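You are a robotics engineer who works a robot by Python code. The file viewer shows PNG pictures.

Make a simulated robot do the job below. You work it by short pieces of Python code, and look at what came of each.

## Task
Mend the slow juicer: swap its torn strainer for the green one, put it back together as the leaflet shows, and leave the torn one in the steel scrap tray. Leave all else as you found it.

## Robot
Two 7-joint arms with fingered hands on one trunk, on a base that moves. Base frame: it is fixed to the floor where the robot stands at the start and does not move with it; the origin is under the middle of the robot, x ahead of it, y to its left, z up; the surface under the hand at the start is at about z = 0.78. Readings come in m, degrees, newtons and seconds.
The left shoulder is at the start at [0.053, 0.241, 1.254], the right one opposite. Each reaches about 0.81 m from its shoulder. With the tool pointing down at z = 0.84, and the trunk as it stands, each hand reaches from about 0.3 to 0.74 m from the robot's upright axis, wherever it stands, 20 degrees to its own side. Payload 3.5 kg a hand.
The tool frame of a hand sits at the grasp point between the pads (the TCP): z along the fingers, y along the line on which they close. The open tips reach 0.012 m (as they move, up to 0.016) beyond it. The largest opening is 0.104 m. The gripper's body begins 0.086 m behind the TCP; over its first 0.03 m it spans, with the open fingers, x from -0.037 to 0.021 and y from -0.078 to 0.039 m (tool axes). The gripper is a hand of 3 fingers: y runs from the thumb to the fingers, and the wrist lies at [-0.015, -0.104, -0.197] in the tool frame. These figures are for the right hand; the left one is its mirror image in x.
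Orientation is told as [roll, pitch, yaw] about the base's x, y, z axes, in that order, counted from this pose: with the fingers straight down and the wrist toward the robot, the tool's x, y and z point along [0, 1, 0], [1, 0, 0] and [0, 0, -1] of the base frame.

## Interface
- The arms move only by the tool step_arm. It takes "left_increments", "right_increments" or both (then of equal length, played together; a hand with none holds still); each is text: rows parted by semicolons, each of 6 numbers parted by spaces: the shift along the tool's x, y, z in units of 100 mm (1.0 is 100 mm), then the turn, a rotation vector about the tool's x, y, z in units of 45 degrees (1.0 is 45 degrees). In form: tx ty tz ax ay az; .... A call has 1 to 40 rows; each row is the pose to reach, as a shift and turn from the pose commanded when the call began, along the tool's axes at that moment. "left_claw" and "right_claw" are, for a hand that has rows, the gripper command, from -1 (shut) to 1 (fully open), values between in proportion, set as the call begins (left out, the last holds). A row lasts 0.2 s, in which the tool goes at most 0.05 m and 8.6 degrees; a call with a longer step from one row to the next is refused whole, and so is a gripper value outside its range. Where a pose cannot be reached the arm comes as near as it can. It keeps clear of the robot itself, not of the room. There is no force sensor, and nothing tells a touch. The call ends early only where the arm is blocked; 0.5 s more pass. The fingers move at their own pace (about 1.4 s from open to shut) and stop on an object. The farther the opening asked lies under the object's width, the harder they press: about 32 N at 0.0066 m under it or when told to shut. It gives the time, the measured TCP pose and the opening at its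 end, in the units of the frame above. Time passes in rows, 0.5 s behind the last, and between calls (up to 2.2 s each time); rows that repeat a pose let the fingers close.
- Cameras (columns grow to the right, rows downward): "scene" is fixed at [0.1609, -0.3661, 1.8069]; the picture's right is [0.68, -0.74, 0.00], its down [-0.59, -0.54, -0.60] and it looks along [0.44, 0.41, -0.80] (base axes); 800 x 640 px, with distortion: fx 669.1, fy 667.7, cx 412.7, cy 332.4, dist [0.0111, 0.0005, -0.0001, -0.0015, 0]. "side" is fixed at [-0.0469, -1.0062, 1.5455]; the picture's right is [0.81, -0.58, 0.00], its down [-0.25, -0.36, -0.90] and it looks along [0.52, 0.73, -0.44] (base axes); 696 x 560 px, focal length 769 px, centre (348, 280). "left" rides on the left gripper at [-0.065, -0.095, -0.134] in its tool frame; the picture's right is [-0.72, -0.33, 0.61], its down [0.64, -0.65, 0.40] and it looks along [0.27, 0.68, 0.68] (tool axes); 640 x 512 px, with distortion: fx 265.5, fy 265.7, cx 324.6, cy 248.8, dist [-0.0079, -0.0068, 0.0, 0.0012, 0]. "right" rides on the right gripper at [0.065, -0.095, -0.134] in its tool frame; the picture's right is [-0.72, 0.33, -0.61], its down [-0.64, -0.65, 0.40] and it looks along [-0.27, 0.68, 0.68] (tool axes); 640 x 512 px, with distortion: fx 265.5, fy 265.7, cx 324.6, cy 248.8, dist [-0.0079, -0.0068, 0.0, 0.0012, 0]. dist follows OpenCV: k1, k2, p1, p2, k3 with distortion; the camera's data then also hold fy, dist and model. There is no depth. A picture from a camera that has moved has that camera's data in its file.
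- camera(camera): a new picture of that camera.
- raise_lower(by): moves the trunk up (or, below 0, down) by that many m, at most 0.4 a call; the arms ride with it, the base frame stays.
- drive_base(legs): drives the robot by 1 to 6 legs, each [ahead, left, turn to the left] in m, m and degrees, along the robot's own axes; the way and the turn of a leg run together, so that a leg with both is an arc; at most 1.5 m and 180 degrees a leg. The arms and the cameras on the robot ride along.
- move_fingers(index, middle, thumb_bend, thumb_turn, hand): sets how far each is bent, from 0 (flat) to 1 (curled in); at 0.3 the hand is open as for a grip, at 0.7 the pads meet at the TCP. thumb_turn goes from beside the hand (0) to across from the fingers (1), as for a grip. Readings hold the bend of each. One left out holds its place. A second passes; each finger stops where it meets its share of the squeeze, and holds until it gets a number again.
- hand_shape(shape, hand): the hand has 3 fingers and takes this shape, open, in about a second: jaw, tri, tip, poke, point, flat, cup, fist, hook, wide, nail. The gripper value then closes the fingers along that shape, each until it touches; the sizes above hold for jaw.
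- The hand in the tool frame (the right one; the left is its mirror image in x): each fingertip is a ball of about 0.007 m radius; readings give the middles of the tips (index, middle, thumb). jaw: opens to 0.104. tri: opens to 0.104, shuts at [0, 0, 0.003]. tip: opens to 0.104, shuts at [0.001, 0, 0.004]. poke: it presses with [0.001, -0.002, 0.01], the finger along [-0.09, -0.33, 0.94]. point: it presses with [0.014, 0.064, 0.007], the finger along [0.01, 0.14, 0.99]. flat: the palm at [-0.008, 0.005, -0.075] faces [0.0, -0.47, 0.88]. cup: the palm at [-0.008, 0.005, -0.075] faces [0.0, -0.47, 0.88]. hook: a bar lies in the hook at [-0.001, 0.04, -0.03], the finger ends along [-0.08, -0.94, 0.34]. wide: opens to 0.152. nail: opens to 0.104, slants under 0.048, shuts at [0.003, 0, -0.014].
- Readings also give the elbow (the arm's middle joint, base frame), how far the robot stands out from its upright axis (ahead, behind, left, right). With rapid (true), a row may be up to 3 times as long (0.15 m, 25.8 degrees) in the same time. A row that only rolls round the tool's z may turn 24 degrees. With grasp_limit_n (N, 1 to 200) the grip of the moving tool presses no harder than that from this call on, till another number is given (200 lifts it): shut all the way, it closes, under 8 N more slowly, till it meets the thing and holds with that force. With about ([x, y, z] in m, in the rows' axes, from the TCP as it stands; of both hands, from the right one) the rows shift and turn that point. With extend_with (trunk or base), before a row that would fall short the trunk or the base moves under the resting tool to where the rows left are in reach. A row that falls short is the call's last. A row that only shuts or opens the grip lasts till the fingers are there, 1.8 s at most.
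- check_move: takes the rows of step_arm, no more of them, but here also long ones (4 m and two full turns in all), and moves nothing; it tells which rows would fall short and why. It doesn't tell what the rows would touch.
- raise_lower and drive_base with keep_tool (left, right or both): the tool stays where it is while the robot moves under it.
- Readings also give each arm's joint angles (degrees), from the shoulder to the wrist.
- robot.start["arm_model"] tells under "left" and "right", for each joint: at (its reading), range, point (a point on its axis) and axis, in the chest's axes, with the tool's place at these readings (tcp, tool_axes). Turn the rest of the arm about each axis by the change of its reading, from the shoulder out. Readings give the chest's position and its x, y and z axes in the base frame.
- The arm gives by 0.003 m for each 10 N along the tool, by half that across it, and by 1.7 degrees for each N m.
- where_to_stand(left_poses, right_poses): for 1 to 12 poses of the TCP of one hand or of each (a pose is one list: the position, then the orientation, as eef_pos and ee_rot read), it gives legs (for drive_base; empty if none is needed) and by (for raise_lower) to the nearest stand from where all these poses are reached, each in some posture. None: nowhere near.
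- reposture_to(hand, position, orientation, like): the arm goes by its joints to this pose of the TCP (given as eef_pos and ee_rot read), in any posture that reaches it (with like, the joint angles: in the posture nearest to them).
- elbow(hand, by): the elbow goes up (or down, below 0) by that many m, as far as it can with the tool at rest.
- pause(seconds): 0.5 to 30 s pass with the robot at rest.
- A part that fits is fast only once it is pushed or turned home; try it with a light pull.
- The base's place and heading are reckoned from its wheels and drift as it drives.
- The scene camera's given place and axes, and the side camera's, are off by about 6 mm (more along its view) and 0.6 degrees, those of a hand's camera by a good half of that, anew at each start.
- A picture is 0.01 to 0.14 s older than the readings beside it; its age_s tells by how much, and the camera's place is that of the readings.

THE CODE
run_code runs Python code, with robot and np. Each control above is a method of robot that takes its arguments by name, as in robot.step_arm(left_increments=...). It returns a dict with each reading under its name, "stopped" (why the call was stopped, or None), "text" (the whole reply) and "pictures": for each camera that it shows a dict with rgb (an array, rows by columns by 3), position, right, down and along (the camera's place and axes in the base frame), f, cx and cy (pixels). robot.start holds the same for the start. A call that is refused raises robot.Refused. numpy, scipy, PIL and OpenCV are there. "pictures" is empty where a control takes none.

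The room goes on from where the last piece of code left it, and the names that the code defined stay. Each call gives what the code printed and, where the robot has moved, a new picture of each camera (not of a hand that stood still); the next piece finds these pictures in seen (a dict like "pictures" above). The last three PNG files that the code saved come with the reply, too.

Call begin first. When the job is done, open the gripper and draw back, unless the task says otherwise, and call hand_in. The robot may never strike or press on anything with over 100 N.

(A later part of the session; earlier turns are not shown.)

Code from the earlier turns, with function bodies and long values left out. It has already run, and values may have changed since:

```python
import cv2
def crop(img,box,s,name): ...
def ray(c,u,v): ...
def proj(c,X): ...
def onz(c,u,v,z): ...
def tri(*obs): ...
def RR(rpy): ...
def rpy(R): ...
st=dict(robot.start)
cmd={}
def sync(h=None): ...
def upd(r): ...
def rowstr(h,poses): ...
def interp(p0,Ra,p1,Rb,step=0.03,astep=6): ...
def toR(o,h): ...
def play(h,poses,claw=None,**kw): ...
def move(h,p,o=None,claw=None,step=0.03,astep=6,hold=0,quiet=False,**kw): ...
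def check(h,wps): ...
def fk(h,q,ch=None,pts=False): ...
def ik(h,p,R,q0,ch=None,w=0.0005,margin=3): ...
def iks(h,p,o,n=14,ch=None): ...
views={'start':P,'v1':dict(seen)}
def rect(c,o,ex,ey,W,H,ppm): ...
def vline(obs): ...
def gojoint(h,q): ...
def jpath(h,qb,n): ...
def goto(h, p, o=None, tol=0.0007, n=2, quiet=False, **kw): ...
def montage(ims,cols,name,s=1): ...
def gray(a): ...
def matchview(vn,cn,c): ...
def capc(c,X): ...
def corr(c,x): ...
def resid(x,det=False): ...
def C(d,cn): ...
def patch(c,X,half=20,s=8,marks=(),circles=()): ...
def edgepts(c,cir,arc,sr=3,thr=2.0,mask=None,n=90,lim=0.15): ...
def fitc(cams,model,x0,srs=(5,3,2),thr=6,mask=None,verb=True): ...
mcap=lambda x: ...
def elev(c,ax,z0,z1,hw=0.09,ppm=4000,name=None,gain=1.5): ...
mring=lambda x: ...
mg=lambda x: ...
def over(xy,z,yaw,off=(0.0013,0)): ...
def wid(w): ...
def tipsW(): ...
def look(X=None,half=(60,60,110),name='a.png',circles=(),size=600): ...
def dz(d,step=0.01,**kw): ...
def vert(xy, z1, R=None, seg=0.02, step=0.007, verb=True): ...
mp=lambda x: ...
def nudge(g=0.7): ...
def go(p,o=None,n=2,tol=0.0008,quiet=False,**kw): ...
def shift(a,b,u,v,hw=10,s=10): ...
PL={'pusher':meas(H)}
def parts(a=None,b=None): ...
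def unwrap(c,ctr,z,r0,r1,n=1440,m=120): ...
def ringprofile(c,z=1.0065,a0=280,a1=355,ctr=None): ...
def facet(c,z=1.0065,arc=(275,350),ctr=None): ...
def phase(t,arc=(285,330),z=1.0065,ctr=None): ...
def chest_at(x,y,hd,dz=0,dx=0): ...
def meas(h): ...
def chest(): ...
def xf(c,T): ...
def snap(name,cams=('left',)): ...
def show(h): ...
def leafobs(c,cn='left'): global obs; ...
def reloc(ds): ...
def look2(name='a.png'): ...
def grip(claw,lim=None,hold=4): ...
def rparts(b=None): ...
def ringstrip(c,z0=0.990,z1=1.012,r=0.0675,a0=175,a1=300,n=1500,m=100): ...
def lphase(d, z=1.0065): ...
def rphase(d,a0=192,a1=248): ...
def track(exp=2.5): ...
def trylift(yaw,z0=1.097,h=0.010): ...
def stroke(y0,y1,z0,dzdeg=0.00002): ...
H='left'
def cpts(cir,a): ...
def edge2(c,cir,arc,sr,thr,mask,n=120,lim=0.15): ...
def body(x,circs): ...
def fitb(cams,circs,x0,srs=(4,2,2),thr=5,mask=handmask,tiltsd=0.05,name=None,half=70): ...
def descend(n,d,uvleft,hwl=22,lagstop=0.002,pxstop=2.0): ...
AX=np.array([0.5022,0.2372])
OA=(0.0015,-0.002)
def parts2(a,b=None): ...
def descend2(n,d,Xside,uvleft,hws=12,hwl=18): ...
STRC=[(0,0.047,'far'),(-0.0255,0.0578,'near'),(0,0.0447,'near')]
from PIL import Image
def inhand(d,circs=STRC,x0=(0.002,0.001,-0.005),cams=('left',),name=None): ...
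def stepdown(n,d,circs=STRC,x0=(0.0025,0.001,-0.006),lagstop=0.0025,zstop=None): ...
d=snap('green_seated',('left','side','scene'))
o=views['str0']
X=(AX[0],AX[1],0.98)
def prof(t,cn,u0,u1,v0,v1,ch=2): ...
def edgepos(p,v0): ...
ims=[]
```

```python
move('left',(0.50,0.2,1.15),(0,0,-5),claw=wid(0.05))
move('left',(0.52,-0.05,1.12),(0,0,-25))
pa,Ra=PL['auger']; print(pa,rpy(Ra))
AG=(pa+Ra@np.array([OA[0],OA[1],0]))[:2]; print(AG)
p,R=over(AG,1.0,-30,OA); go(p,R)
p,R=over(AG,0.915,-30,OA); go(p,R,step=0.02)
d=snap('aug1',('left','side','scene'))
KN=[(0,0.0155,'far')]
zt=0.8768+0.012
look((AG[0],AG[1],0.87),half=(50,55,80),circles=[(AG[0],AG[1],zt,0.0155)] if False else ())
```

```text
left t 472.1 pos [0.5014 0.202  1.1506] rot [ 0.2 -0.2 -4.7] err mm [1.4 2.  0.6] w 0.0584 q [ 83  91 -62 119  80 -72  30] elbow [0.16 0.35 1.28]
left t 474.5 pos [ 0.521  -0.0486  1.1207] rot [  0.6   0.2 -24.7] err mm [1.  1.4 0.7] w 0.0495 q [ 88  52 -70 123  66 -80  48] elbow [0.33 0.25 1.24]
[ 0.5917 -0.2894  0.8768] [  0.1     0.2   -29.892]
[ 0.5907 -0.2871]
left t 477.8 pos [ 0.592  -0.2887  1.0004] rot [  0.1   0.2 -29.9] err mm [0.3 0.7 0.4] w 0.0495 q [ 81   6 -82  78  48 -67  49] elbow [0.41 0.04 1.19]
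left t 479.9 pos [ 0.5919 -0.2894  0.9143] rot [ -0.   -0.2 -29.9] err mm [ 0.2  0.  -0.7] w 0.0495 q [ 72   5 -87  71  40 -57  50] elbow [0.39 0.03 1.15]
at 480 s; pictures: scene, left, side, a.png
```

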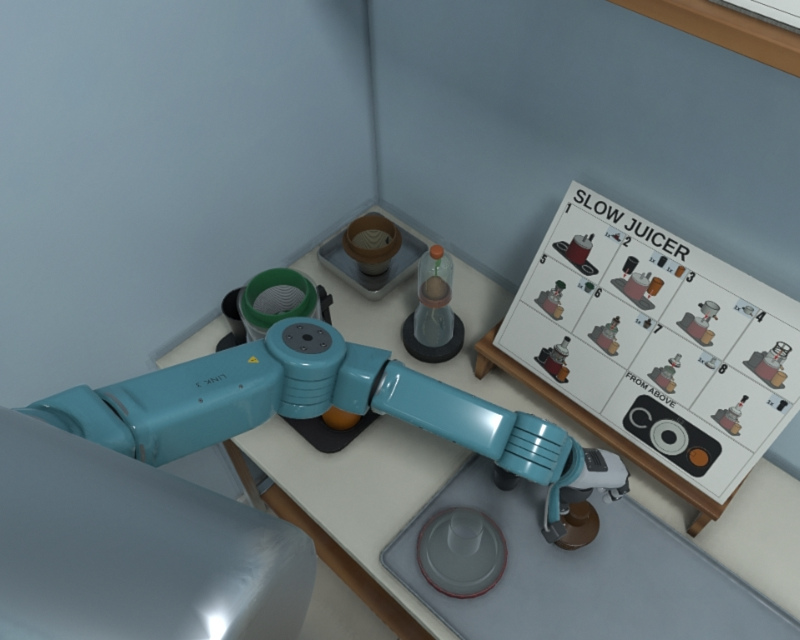

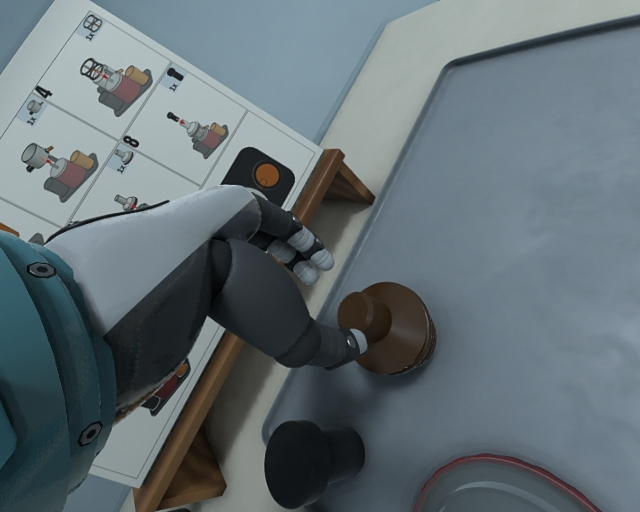

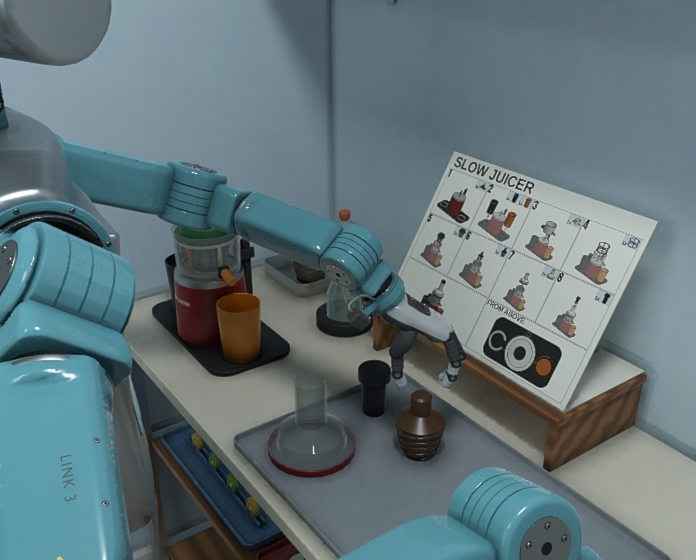

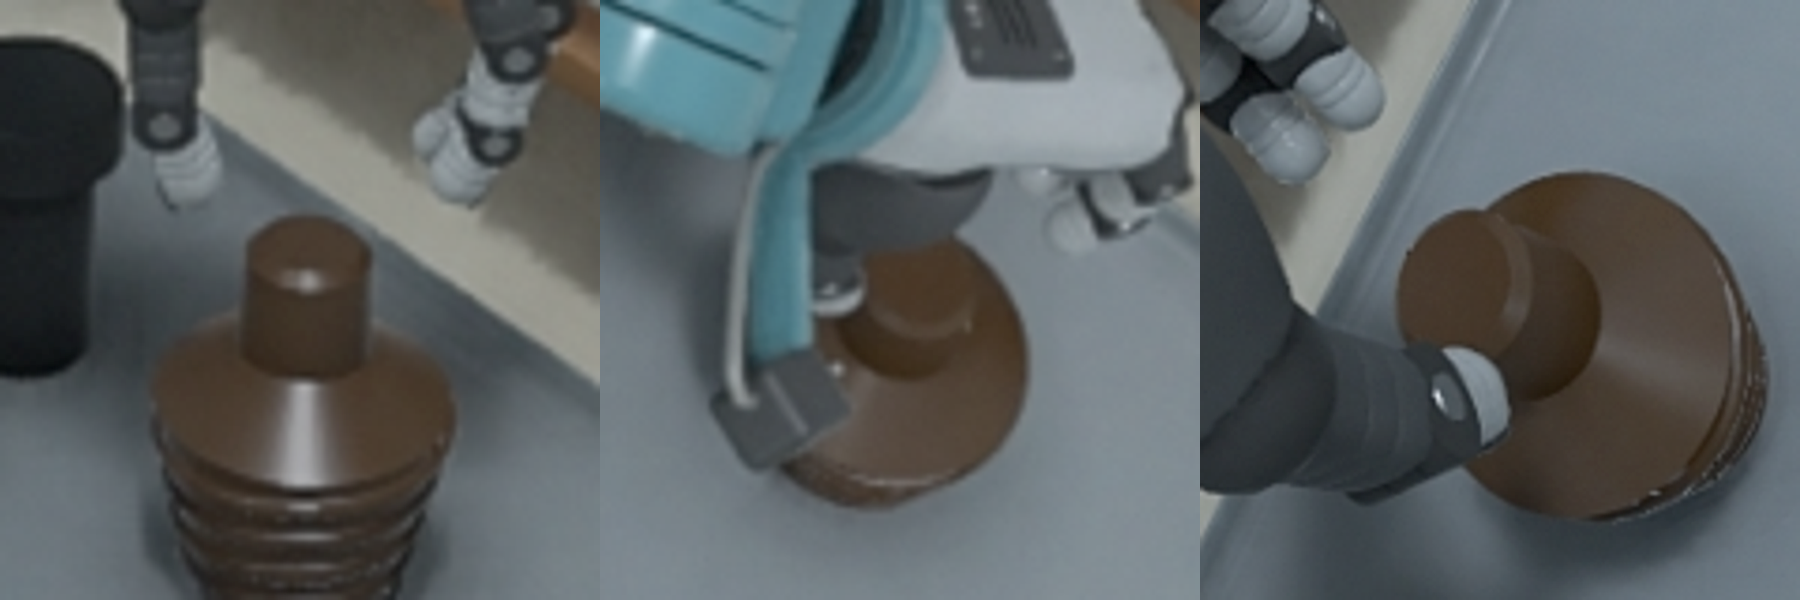

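```python
p,R=over(AG,0.8775,-30,OA); go(p,R,step=0.008)
d=snap('aug2',('left','side'))
o=views['aug_placed']; print(o['pose'][0],rpy(o['pose'][1]))
def cmpv(a,b,box,cn='left',name='a.png',w=800):
    row=[np.array(Image.fromarray(t[cn]['rgb']).crop(box).resize((w,int(w*(box[3]-box[1])/(box[2]-box[0]))),Image.BICUBIC)) for t in(a,b)]
    Image.fromarray((255*(np.hstack(row)/255.)**0.75).astype(np.uint8)).save(name)
cmpv(o,d,(270,230,450,390))
print(shift(o['left']['rgb'],d['left']['rgb'],395,300,22,14), shift(views['aug_inhand0']['left']['rgb'],d['left']['rgb'],385,300,14,14))
```

```text
left t 482.4 pos [ 0.593  -0.2899  0.8793] rot [  0.2   0.3 -30.4] err mm [ 1.3 -0.5  1.8] w 0.0495 q [ 69   3 -88  65  39 -53  49] elbow [0.38 0.02 1.14]
[ 0.5917 -0.2894  0.8768] [  0.1     0.2   -29.892]
[2.277  0.7171] [ 5.6393 10.3532]
at 482 s; pictures: scene, left, side, a.png
```

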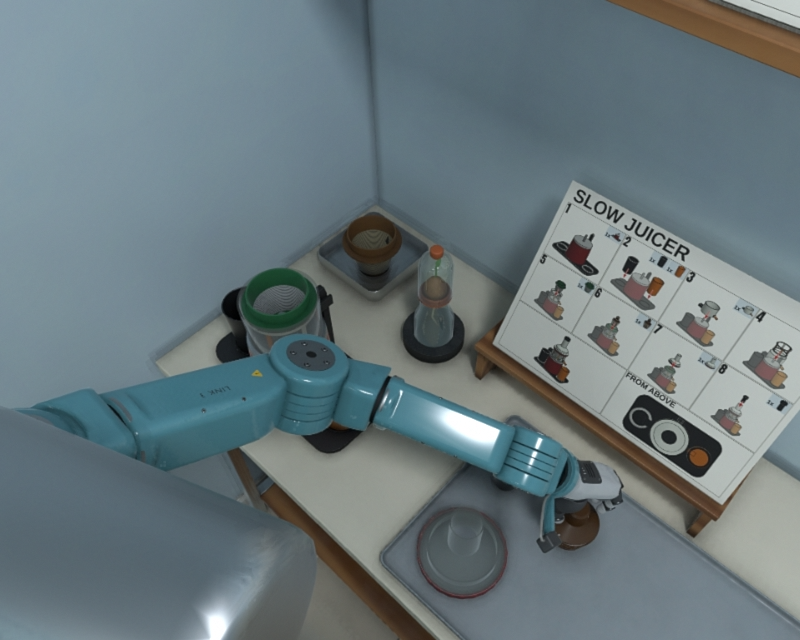

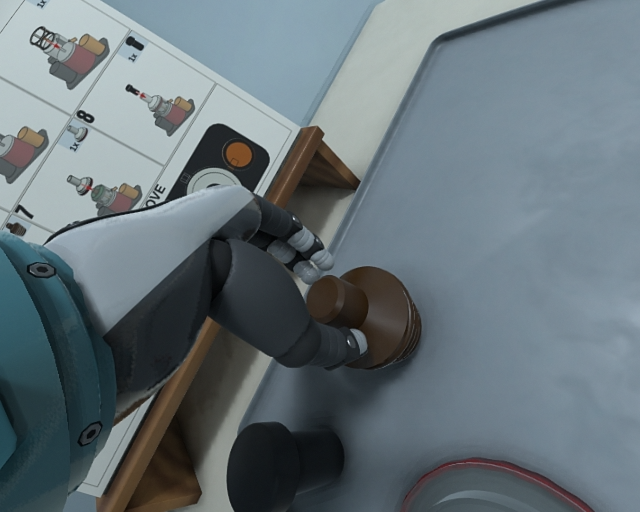

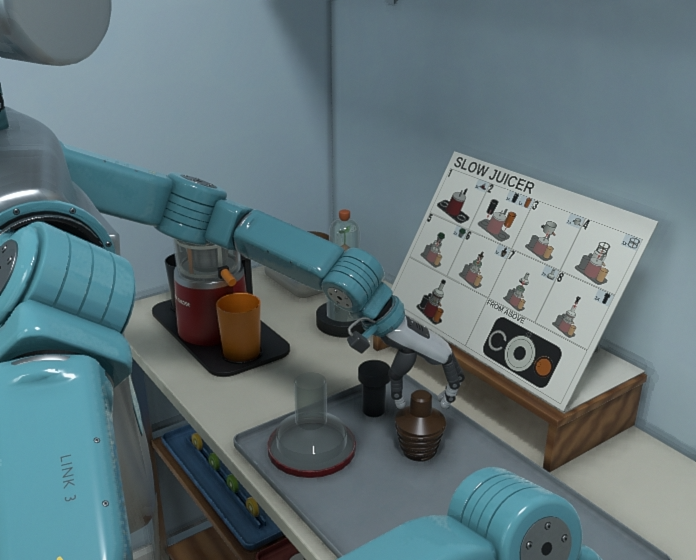

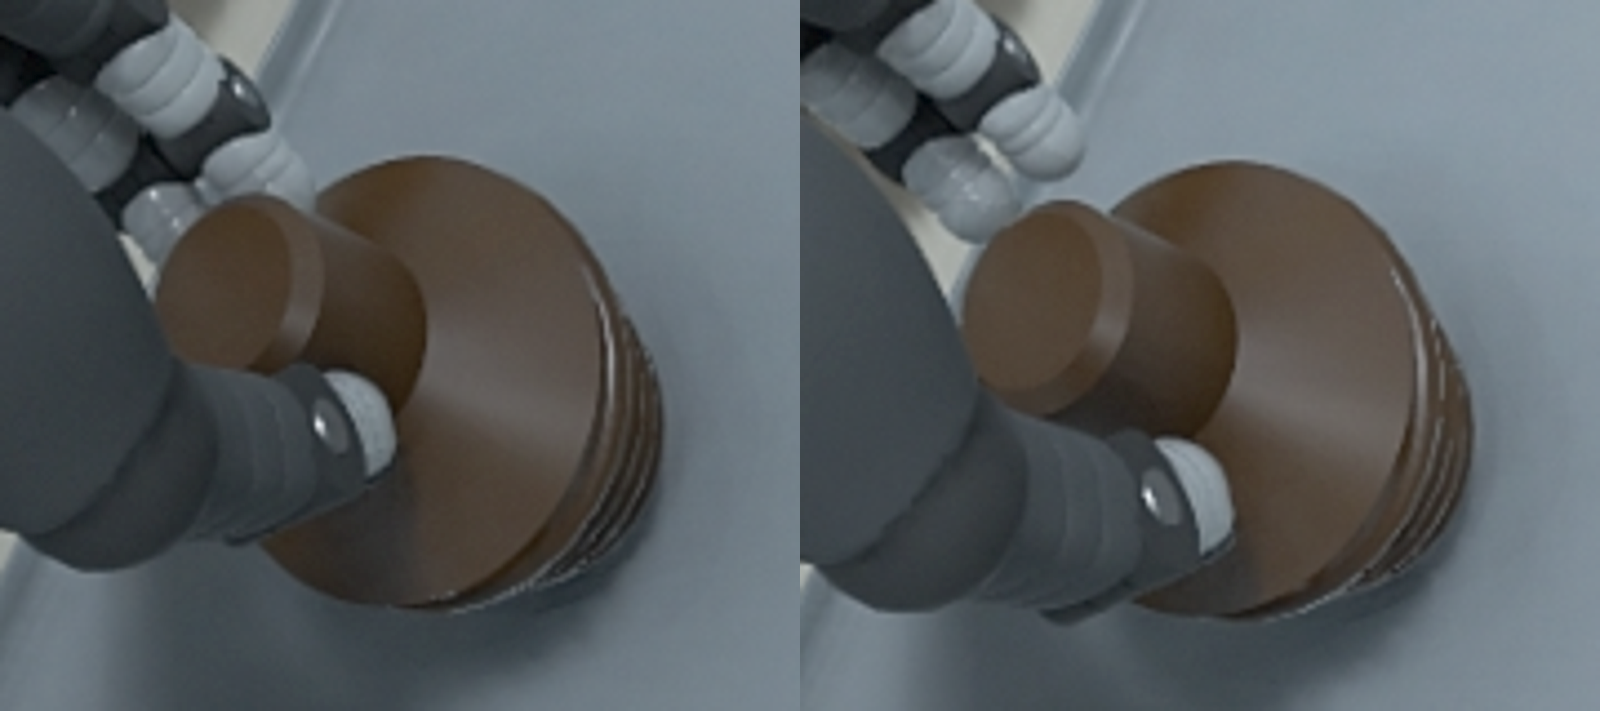

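```python
p,R=over(AG,0.877,-30,OA); go(p,R,n=1)
grip(wid(0.018),18,6)
a=snap('aug3',('left','side')); print(shift(o['left']['rgb'],a['left']['rgb'],395,300,22,14))
move('left',cmd['left'][0]+[0,0,0.02],step=0.006)
move('left',cmd['left'][0]+[0,0,0.08],step=0.015)
b=snap('aug4',('left','side')); print(shift(a['left']['rgb'],b['left']['rgb'],385,310,14,14),st['left_fingertips'])
cmpv(views['aug_held'],b,(270,230,450,390))
```

```text
left t 483.4 pos [ 0.5929 -0.2904  0.8766] rot [  0.1  -0.2 -29.9] err mm [ 1.2 -1.  -0.4] w 0.0495 q [ 69   3 -88  65  38 -53  50] elbow [0.38 0.02 1.13]
left w 0.0276 [[-0.0056, 0.0203, 0.004], [0.0127, 0.0201, 0.0032], [0.0001, -0.0201, 0.0019]] [ 0.5929 -0.2907  0.8765] [  0.1  -0.3 -29.9]
[-2.1869 -1.0002]
left t 486.8 pos [ 0.5925 -0.2895  0.8967] rot [  0.2  -0.2 -29.8] err mm [ 0.8 -0.1 -0.3] w 0.0273 q [ 70   4 -86  69  39 -56  50] elbow [0.39 0.02 1.14]
left t 488.4 pos [ 0.5925 -0.2874  0.9763] rot [  0.1  -0.2 -29.9] err mm [ 0.8  2.  -0.7] w 0.0273 q [ 78   6 -83  76  45 -65  49] elbow [0.4  0.03 1.18]
[ 0.7249 -1.2475] [[-0.0056, 0.0203, 0.004], [0.0108, 0.0201, 0.0038], [0.0001, -0.0201, 0.0019]]
at 488 s; pictures: scene, left, side, a.png
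```

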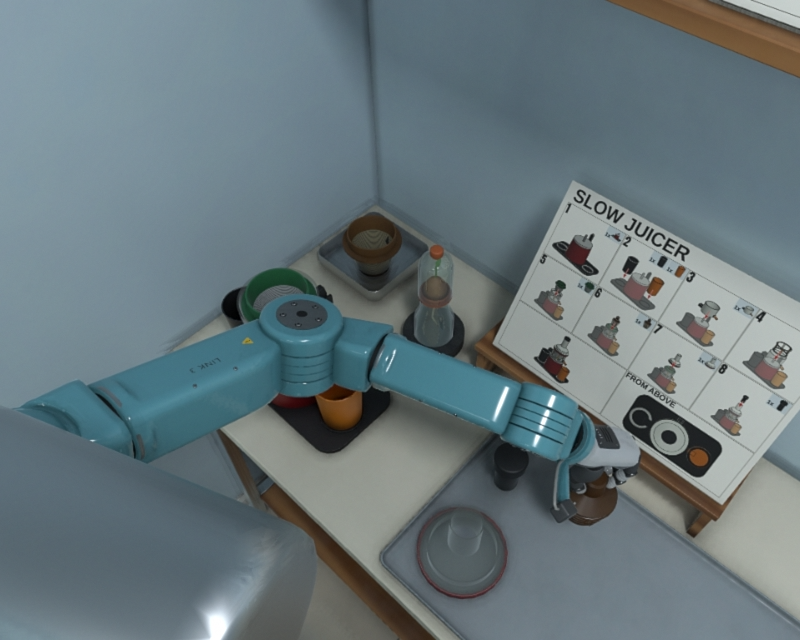

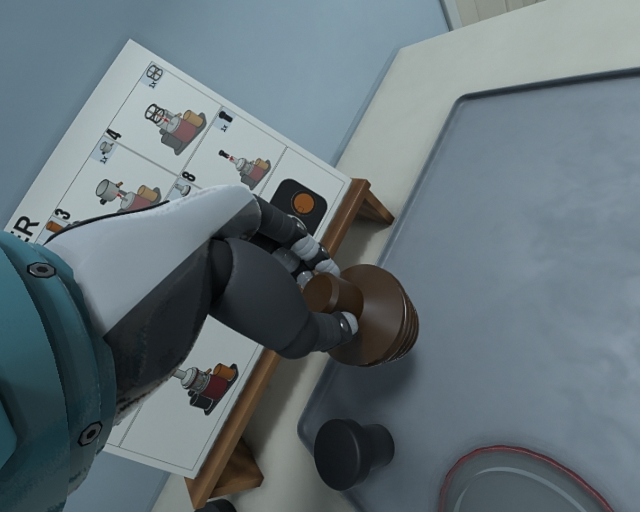

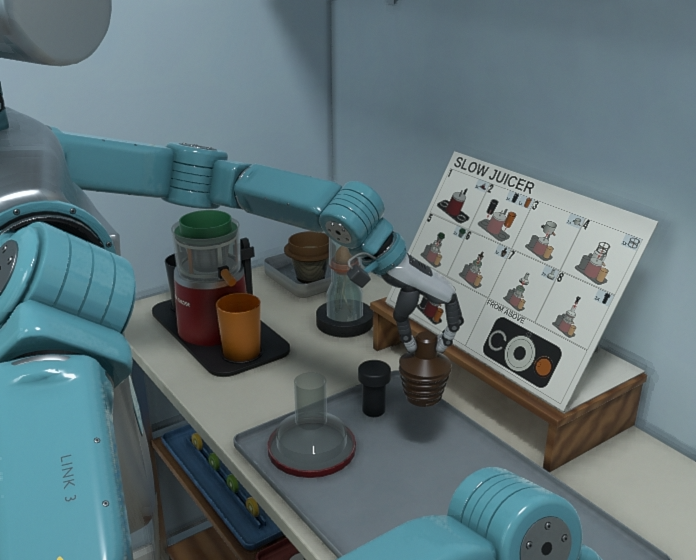

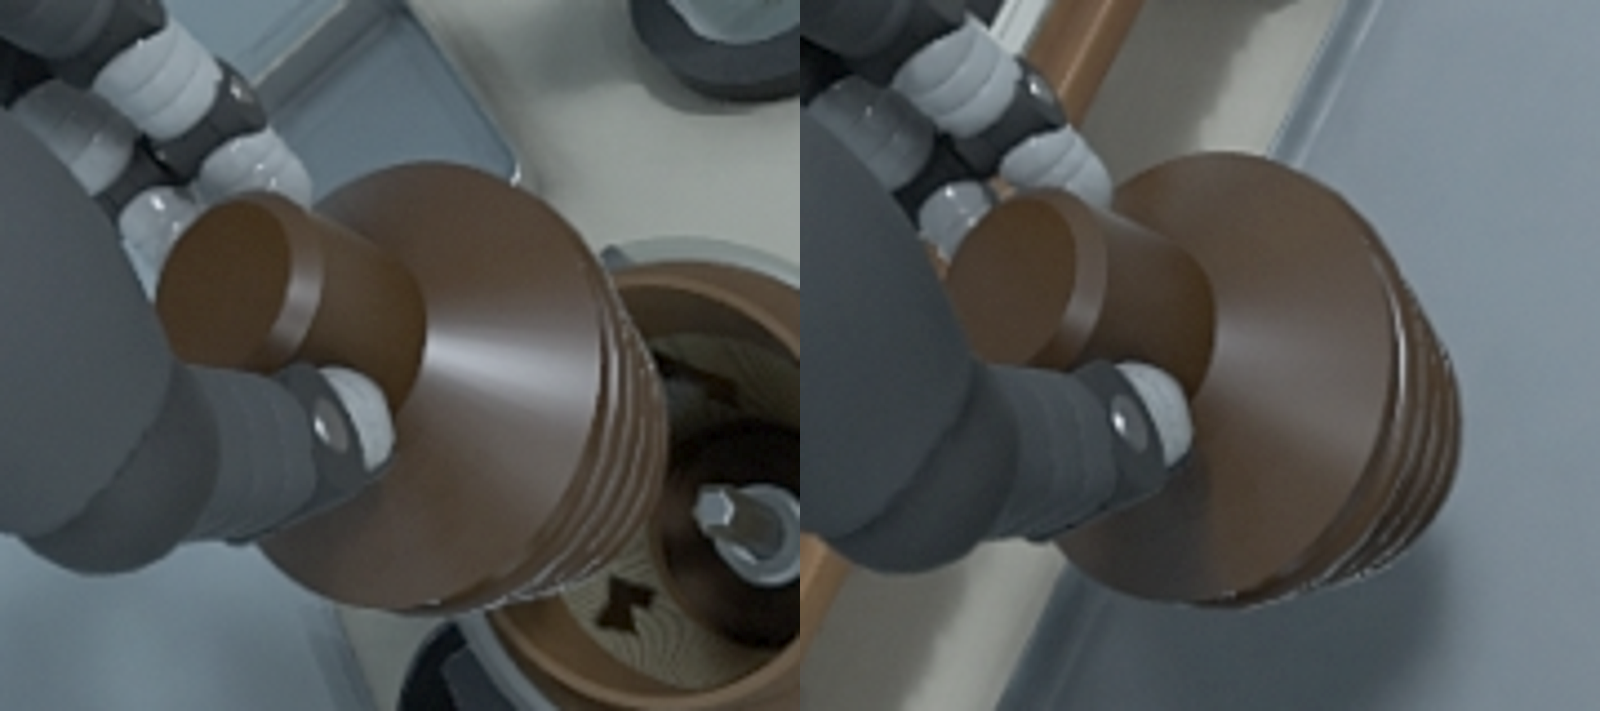

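```python
move('left',(0.57,-0.27,1.10),(0,0,-30),step=0.02)
move('left',(0.51,-0.03,1.17),(0,0,-20),step=0.025)
p,R=over(AX,1.16,-0.3,OA); go(p,R,step=0.025)
o=views['aug_held']; print(o['pose'][0],rpy(o['pose'][1]))
p,R=over(AX,1.135,-0.3,OA); go(p,R,step=0.01)
c=snap('aug5',('left','side','scene')); print(shift(b['left']['rgb'],c['left']['rgb'],385,310,14,14),st['left_fingertips'])
ims=[]
for cn in('side','scene'):
    cc=C(c,cn); pm=c['pose'][0]
    ims.append(cv2.resize(patch(cc,(AX[0],AX[1],1.08),45,8,circles=[(AX[0],AX[1],pm[2]+0.010,0.0155),(AX[0],AX[1],pm[2]-0.094,0.024),(AX[0],AX[1],pm[2]-0.036,0.04)]),(800,800)))
Image.fromarray((255*(np.hstack(ims)/255.)**0.75).astype(np.uint8)).save('a.png')
cmpv(o,c,(270,230,470,400),name='b.png')
```

```text
left t 490.4 pos [ 0.5708 -0.2694  1.0989] rot [  0.1  -0.2 -29.9] err mm [ 0.8  0.6 -1.1] w 0.0273 q [ 89  11 -76  89  55 -79  50] elbow [0.41 0.06 1.24]
left t 493.1 pos [ 0.5077 -0.0307  1.1686] rot [ -0.1  -0.2 -20.1] err mm [-2.3 -0.7 -1.4] w 0.0273 q [ 89  54 -62 125  71 -88  51] elbow [0.32 0.26 1.26]
left t 497.1 pos [0.5044 0.2363 1.1601] rot [-0.1  0.  -0.2] err mm [0.2 0.6 0.1] w 0.0266 q [ 80  92 -58 114  81 -73  28] elbow [0.15 0.35 1.28]
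[0.5028 0.236  1.1614] [ 0.2    0.    -0.292]
left t 499.3 pos [0.5032 0.2368 1.1339] rot [-0.1  0.1 -0.6] err mm [-1.   1.1 -1.1] w 0.0269 q [ 77  94 -60 116  80 -67  28] elbow [0.14 0.35 1.28]
[ 1.1301 -1.7558] [[-0.0058, 0.0188, 0.0032], [0.0106, 0.0194, 0.0035], [-0.0008, -0.0211, 0.0026]]
at 499 s; pictures: scene, left, side, a.png, b.png
```

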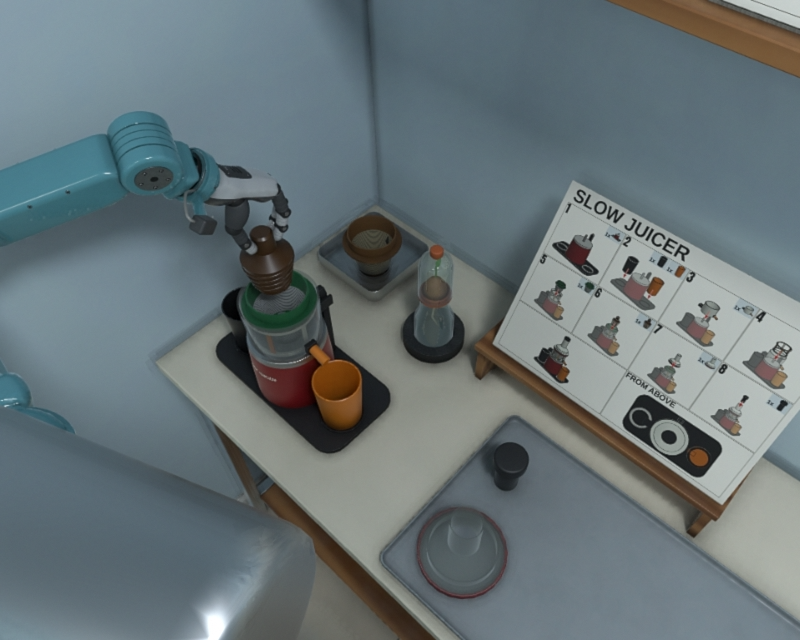

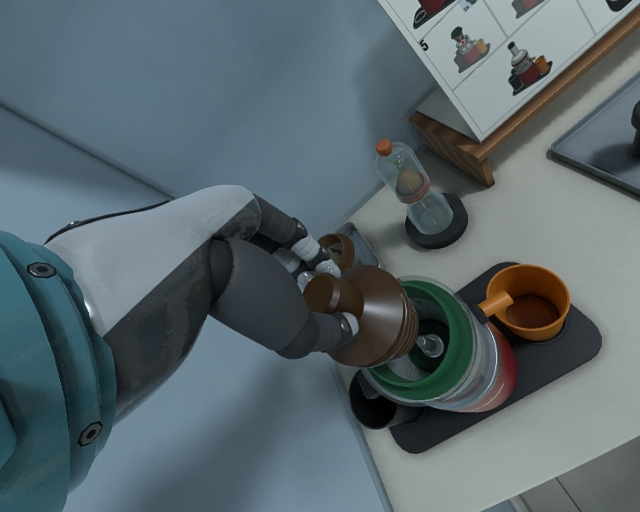

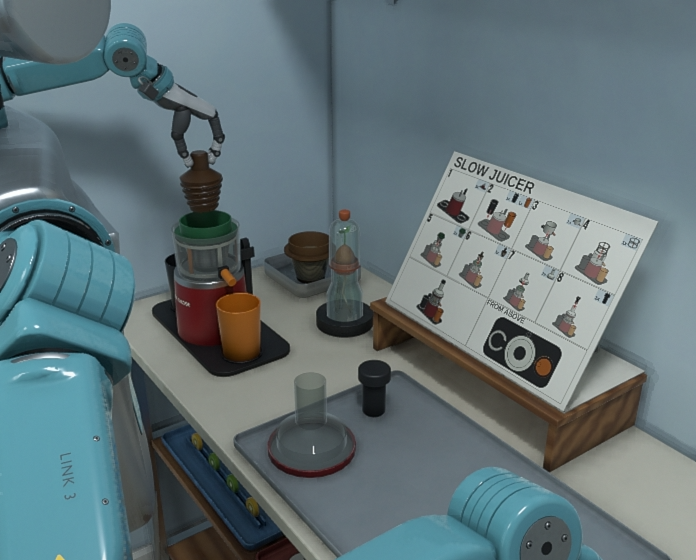

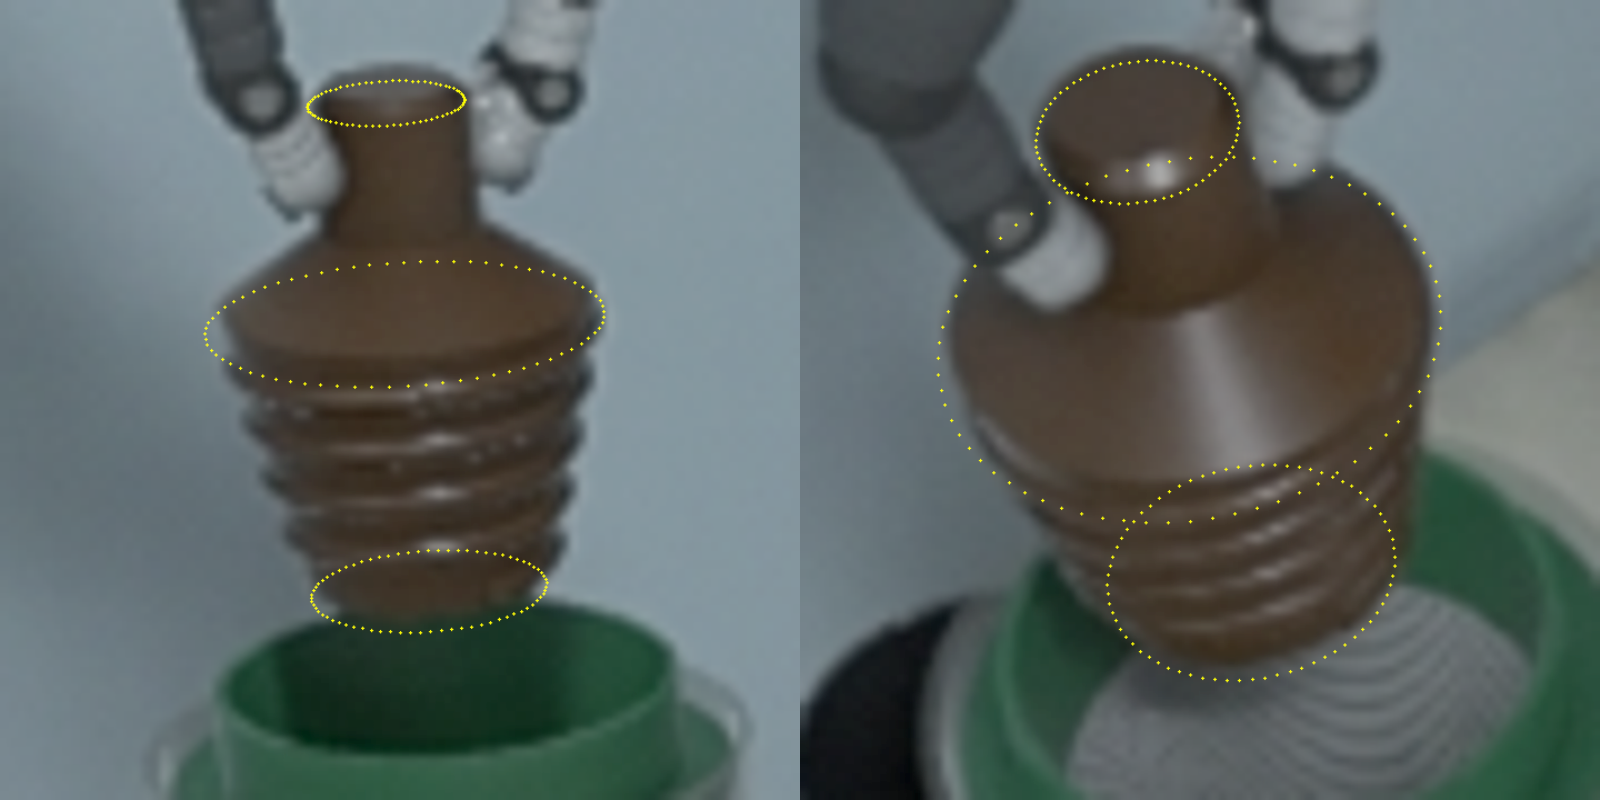

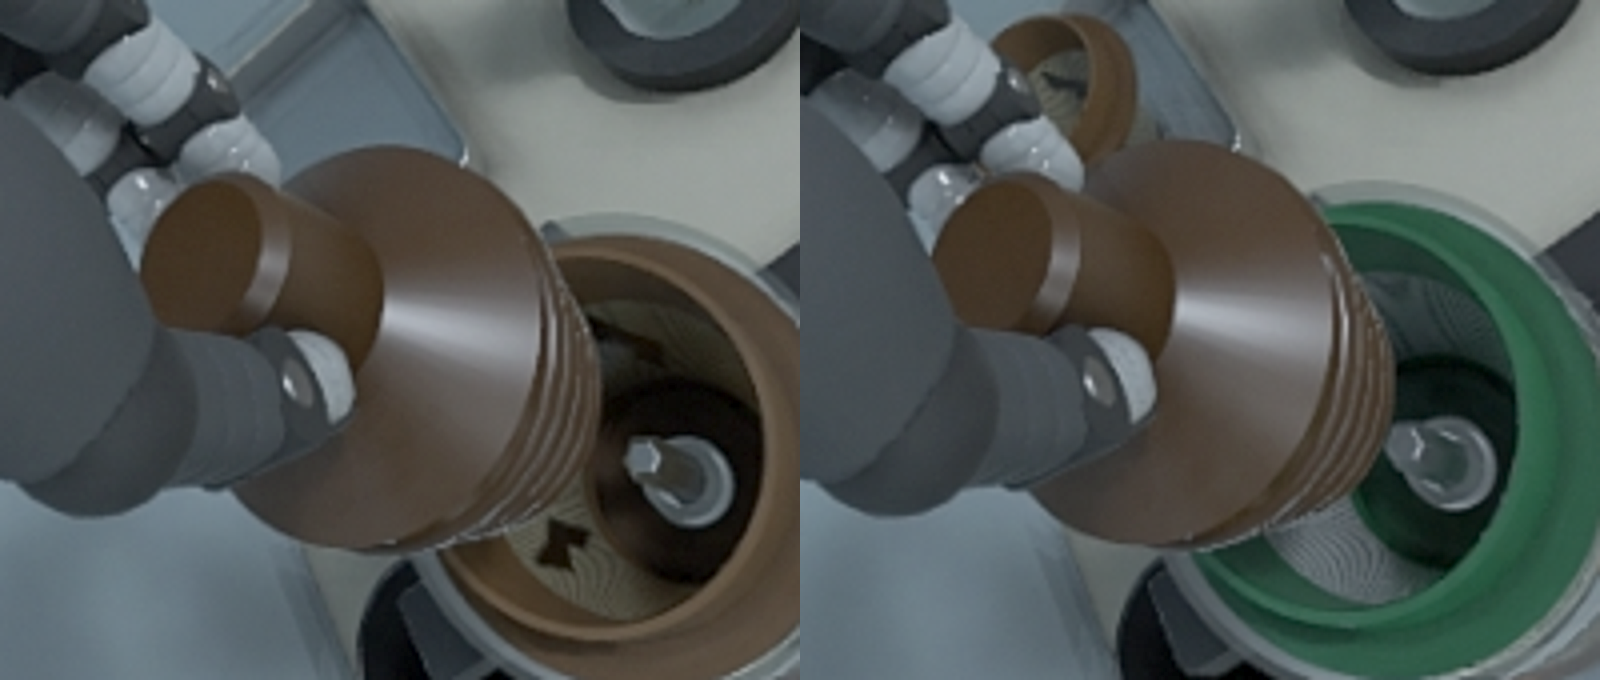

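```python
p,R=over(AX,1.09,-0.3,OA); go(p,R,step=0.01)
p,R=over(AX,1.070,-0.3,OA); go(p,R,step=0.005,n=3)
a=snap('aug6',('left','side','scene'))
hit=descend(14,0.003,(385,310),14,lagstop=0.003,pxstop=2.5)
print(hit,st['left_fingertips'])
look((AX[0],AX[1],1.02),half=(45,55,110))
```

```text
left t 501.9 pos [0.5046 0.2367 1.0897] rot [ 0.3 -0.3 -0.1] err mm [ 0.4  1.  -0.3] w 0.0269 q [ 73  95 -64 118  75 -60  32] elbow [0.14 0.35 1.27]
left t 504.5 pos [0.5036 0.2356 1.071 ] rot [ 0.2 -0.3 -0.2] err mm [-0.6 -0.1  1. ] w 0.0273 q [ 71  95 -66 118  72 -56  33] elbow [0.14 0.35 1.27]
cmd down 3.0 [0.504  0.2351 1.0676] [ 0.2 -0.3 -0.2] lag -0.4 in-hand px [ 0.2 -0. ]
cmd down 6.0 [0.5035 0.2357 1.0642] [ 0.2 -0.3 -0.2] lag -0.8 in-hand px [-0.3  0. ]
cmd down 9.0 [0.504  0.2356 1.0622] [ 0.2 -0.3 -0.2] lag 0.2 in-hand px [-0.1  0. ]
cmd down 12.0 [0.5052 0.2355 1.0604] [ 0.2 -0.3 -0.2] lag 1.4 in-hand px [-0. -0.]
cmd down 15.0 [0.5034 0.2364 1.0568] [ 0.2 -0.3 -0.2] lag 0.8 in-hand px [-0.3  0. ]
cmd down 18.0 [0.5046 0.2365 1.0536] [ 0.2 -0.3 -0.2] lag 0.6 in-hand px [ 0.4 -0.1]
cmd down 21.0 [0.5028 0.2357 1.05  ] [ 0.2 -0.3 -0.2] lag -0.0 in-hand px [-0.7 -0.1]
cmd down 24.0 [0.5022 0.2369 1.0462] [ 0.2 -0.3 -0.2] lag -0.8 in-hand px [-0.7 -0.2]
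cmd down 27.0 [0.504  0.2371 1.0429] [ 0.2 -0.3 -0.2] lag -1.1 in-hand px [-1.4 -0.1]
cmd down 30.0 [0.5033 0.2365 1.0401] [ 0.2 -0.3 -0.2] lag -0.9 in-hand px [-4.6 -1. ]
True [[-0.0058, 0.0188, 0.0032], [0.0101, 0.019, 0.0028], [0.0003, -0.0208, 0.0035]]
at 510 s; pictures: scene, left, side, a.png
```

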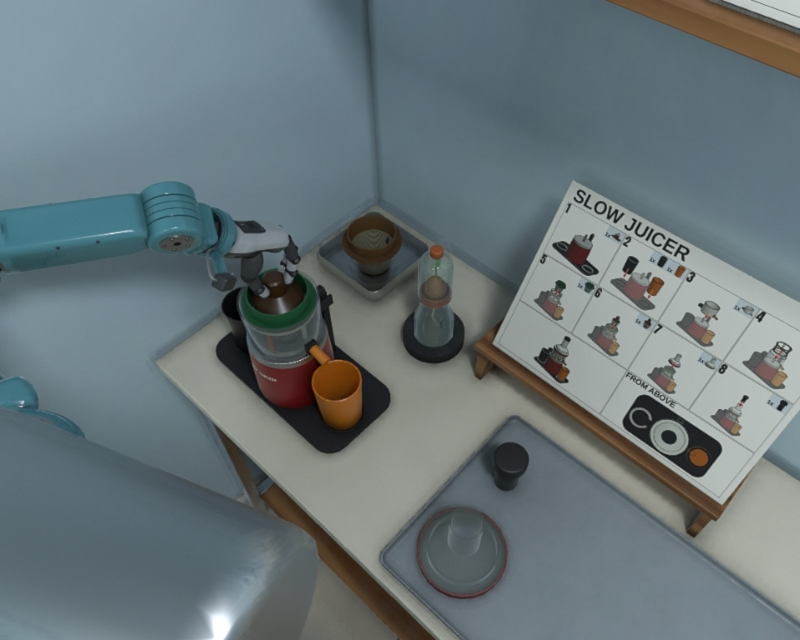

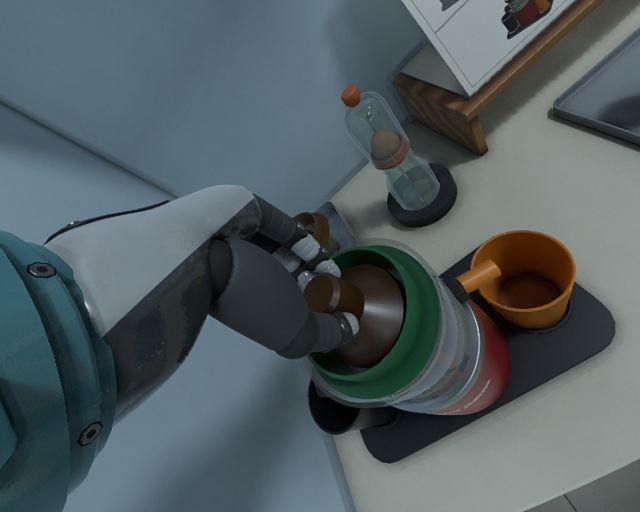

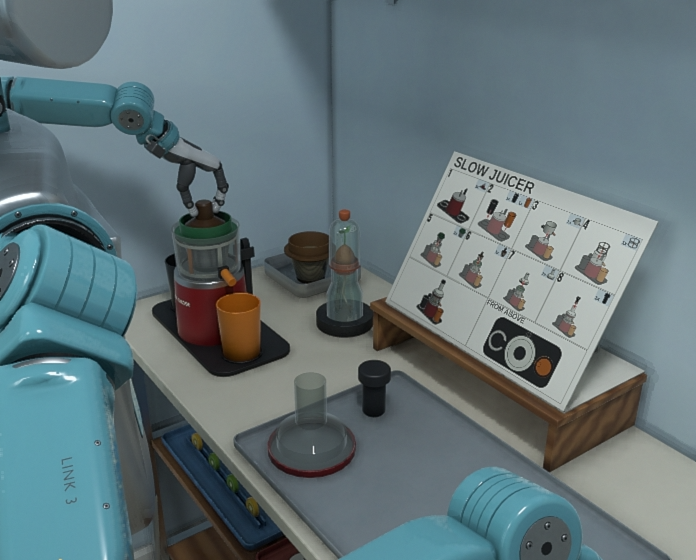

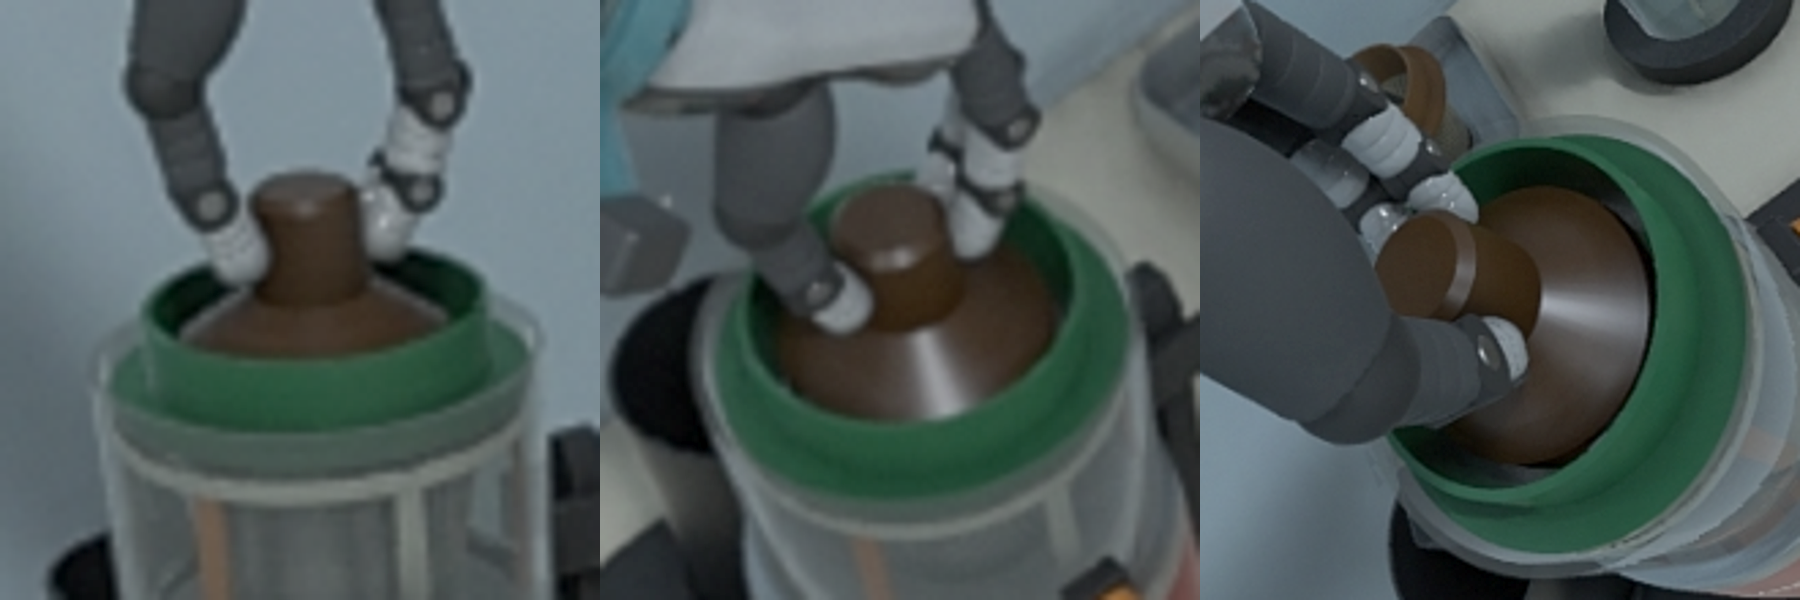

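```python
b=snap('tmp',('left',)); print('knob shift so far',shift(a['left']['rgb'],b['left']['rgb'],335,295,14))
hit=descend(8,0.002,(335,295),14,lagstop=0.003,pxstop=1.8)
print(hit,st['left_fingertips'])
d=look((AX[0],AX[1],1.02),half=(45,55,110))
print('knob vs seated (side px)',shift(views['aug0']['side']['rgb'],d['side']['rgb'],204,209,5,8))
```

```text
knob shift so far [-0.2084 -0.082 ]
cmd down 2.0 [0.5038 0.2358 1.0391] [ 0.2 -0.3 -0.2] lag 1.0 in-hand px [-0. -0.]
cmd down 4.0 [0.5029 0.2366 1.0374] [ 0.2 -0.3 -0.2] lag 1.3 in-hand px [-0. -0.]
cmd down 6.0 [0.5035 0.2369 1.0346] [ 0.2 -0.3 -0.2] lag 0.5 in-hand px [0.  0.1]
cmd down 8.0 [0.5043 0.2355 1.0342] [ 0.2 -0.3 -0.2] lag 2.1 in-hand px [-0.  0.]
cmd down 10.0 [0.5038 0.2371 1.0319] [ 0.2 -0.3 -0.2] lag 1.8 in-hand px [-0.  0.]
cmd down 12.0 [0.5037 0.2341 1.0291] [ 0.2 -0.3 -0.2] lag 1.0 in-hand px [-0.  0.]
cmd down 14.0 [0.505  0.2337 1.0285] [ 0.2 -0.3 -0.2] lag 2.4 in-hand px [ 0.7 -0.8]
cmd down 16.0 [0.505  0.2337 1.0283] [ 0.1 -0.4 -0.1] lag 4.2 in-hand px [ 0.2 -0. ]
True [[-0.0058, 0.0188, 0.0032], [0.0101, 0.019, 0.0028], [-0.0012, -0.0213, 0.0028]]
knob vs seated (side px) [0.9049 0.0365]
at 515 s; pictures: scene, left, side, a.png
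```

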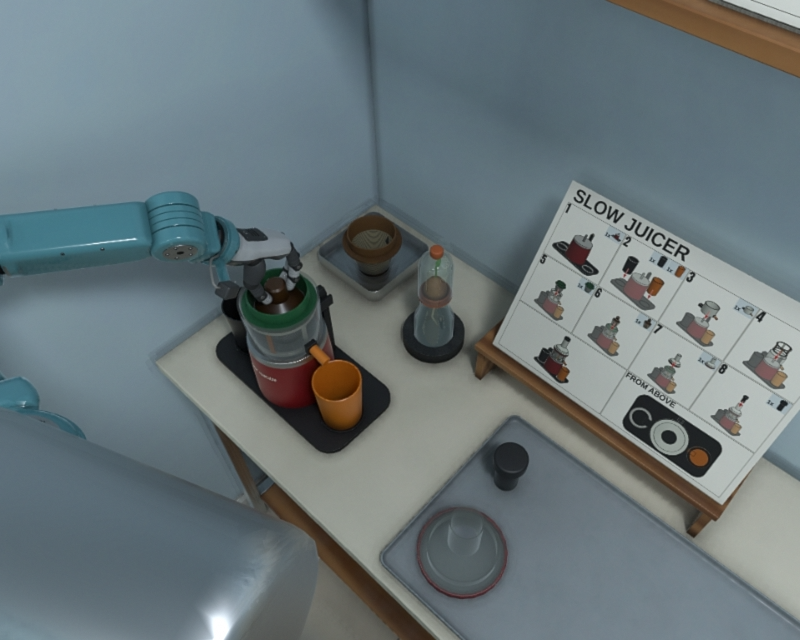

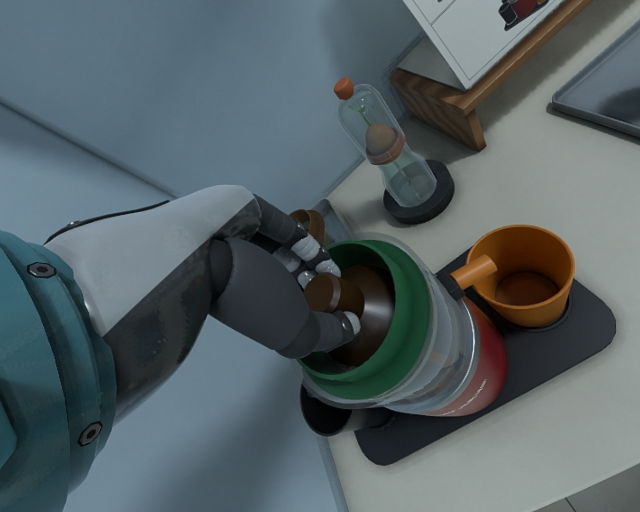

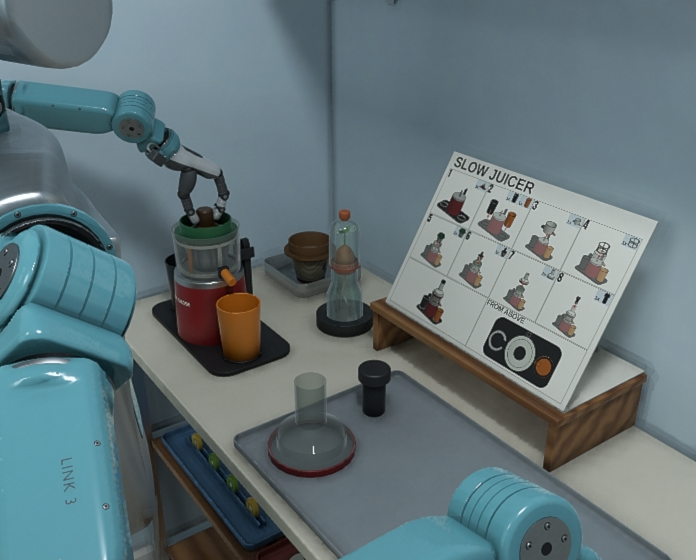

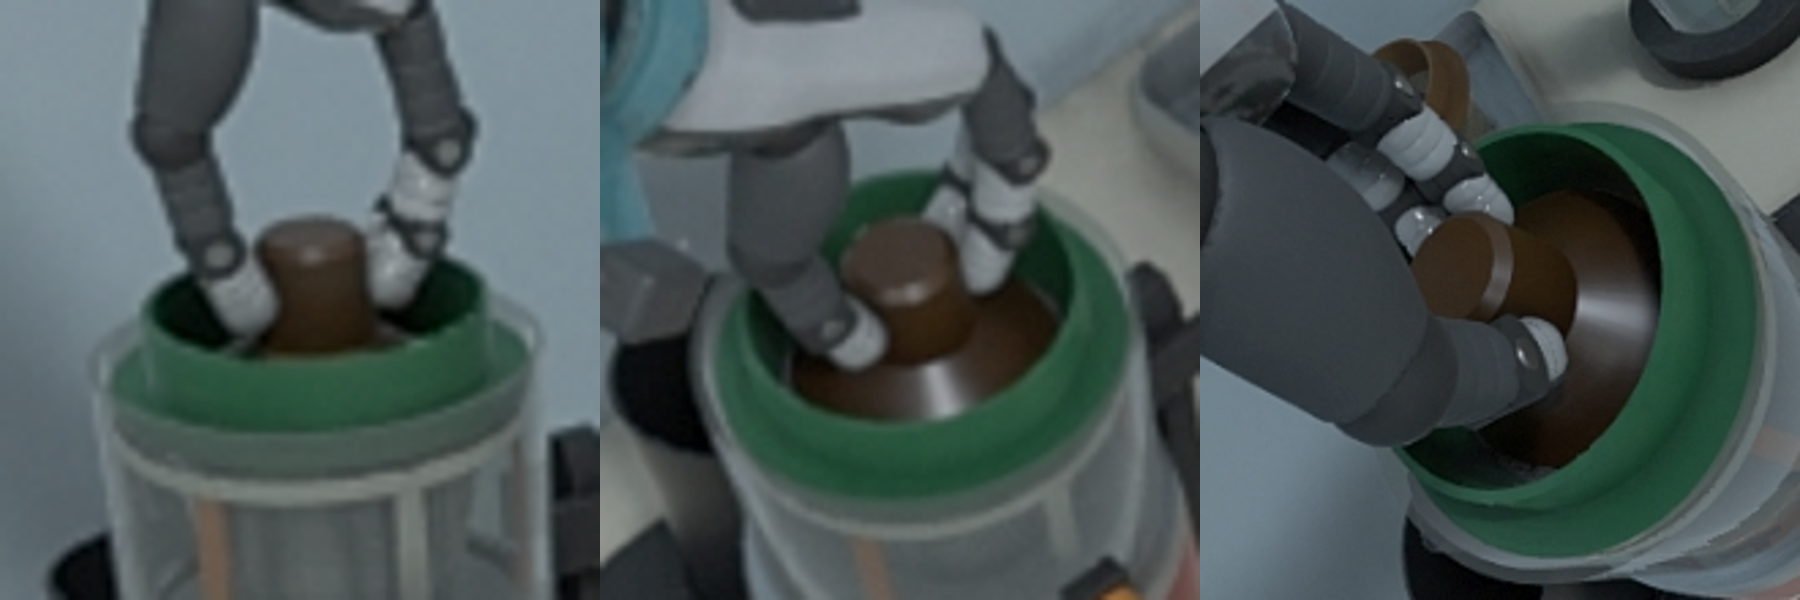

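```python
move(H,cmd[H][0]+[0,0,0.003],quiet=True)
grip(wid(0.046),None,3)
move(H,cmd[H][0]+[0,0,0.03],step=0.008)
move(H,cmd[H][0]+[0,0,0.09],step=0.02)
d=snap('aug_seated',('left','side','scene'))
print('knob vs seated (side px)',shift(views['aug0']['side']['rgb'],d['side']['rgb'],204,209,5,8), 'scene',shift(views['aug0']['scene']['rgb'],d['scene']['rgb'],274,286,9,8))
ims=[]
for cn,box in(('side',(168,195,248,255)),('scene',(235,260,325,340))):
    row=[np.array(Image.fromarray(views[nm][cn]['rgb']).crop(box).resize((700,int(700*(box[3]-box[1])/(box[2]-box[0]))),Image.BICUBIC)) for nm in('aug0','aug_seated')]
    ims.append(np.hstack(row))
Image.fromarray((255*(np.vstack(ims)/255.)**0.75).astype(np.uint8)).save('a.png')
```

```text
left w 0.0454 [[-0.0064, 0.0298, 0.0042], [0.0115, 0.0295, 0.0024], [-0.0017, -0.0311, 0.0032]] [0.5038 0.2352 1.0272] [ 0.3 -0.4 -0.2]
left t 518.2 pos [0.5035 0.2371 1.0593] rot [ 0.3 -0.4 -0.2] err mm [-0.7  1.4  2.3] w 0.0454 q [ 68  95 -66 118  71 -54  34] elbow [0.14 0.35 1.27]
left t 519.6 pos [0.5067 0.2367 1.1487] rot [ 0.3 -0.4 -0.3] err mm [2.5 1.  1.7] w 0.0454 q [ 75  93 -55 115  80 -71  28] elbow [0.15 0.35 1.28]
knob vs seated (side px) [ 0.6242 -0.2177] scene [ 0.7915 -0.5569]
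at 520 s; pictures: scene, left, side, a.png
```

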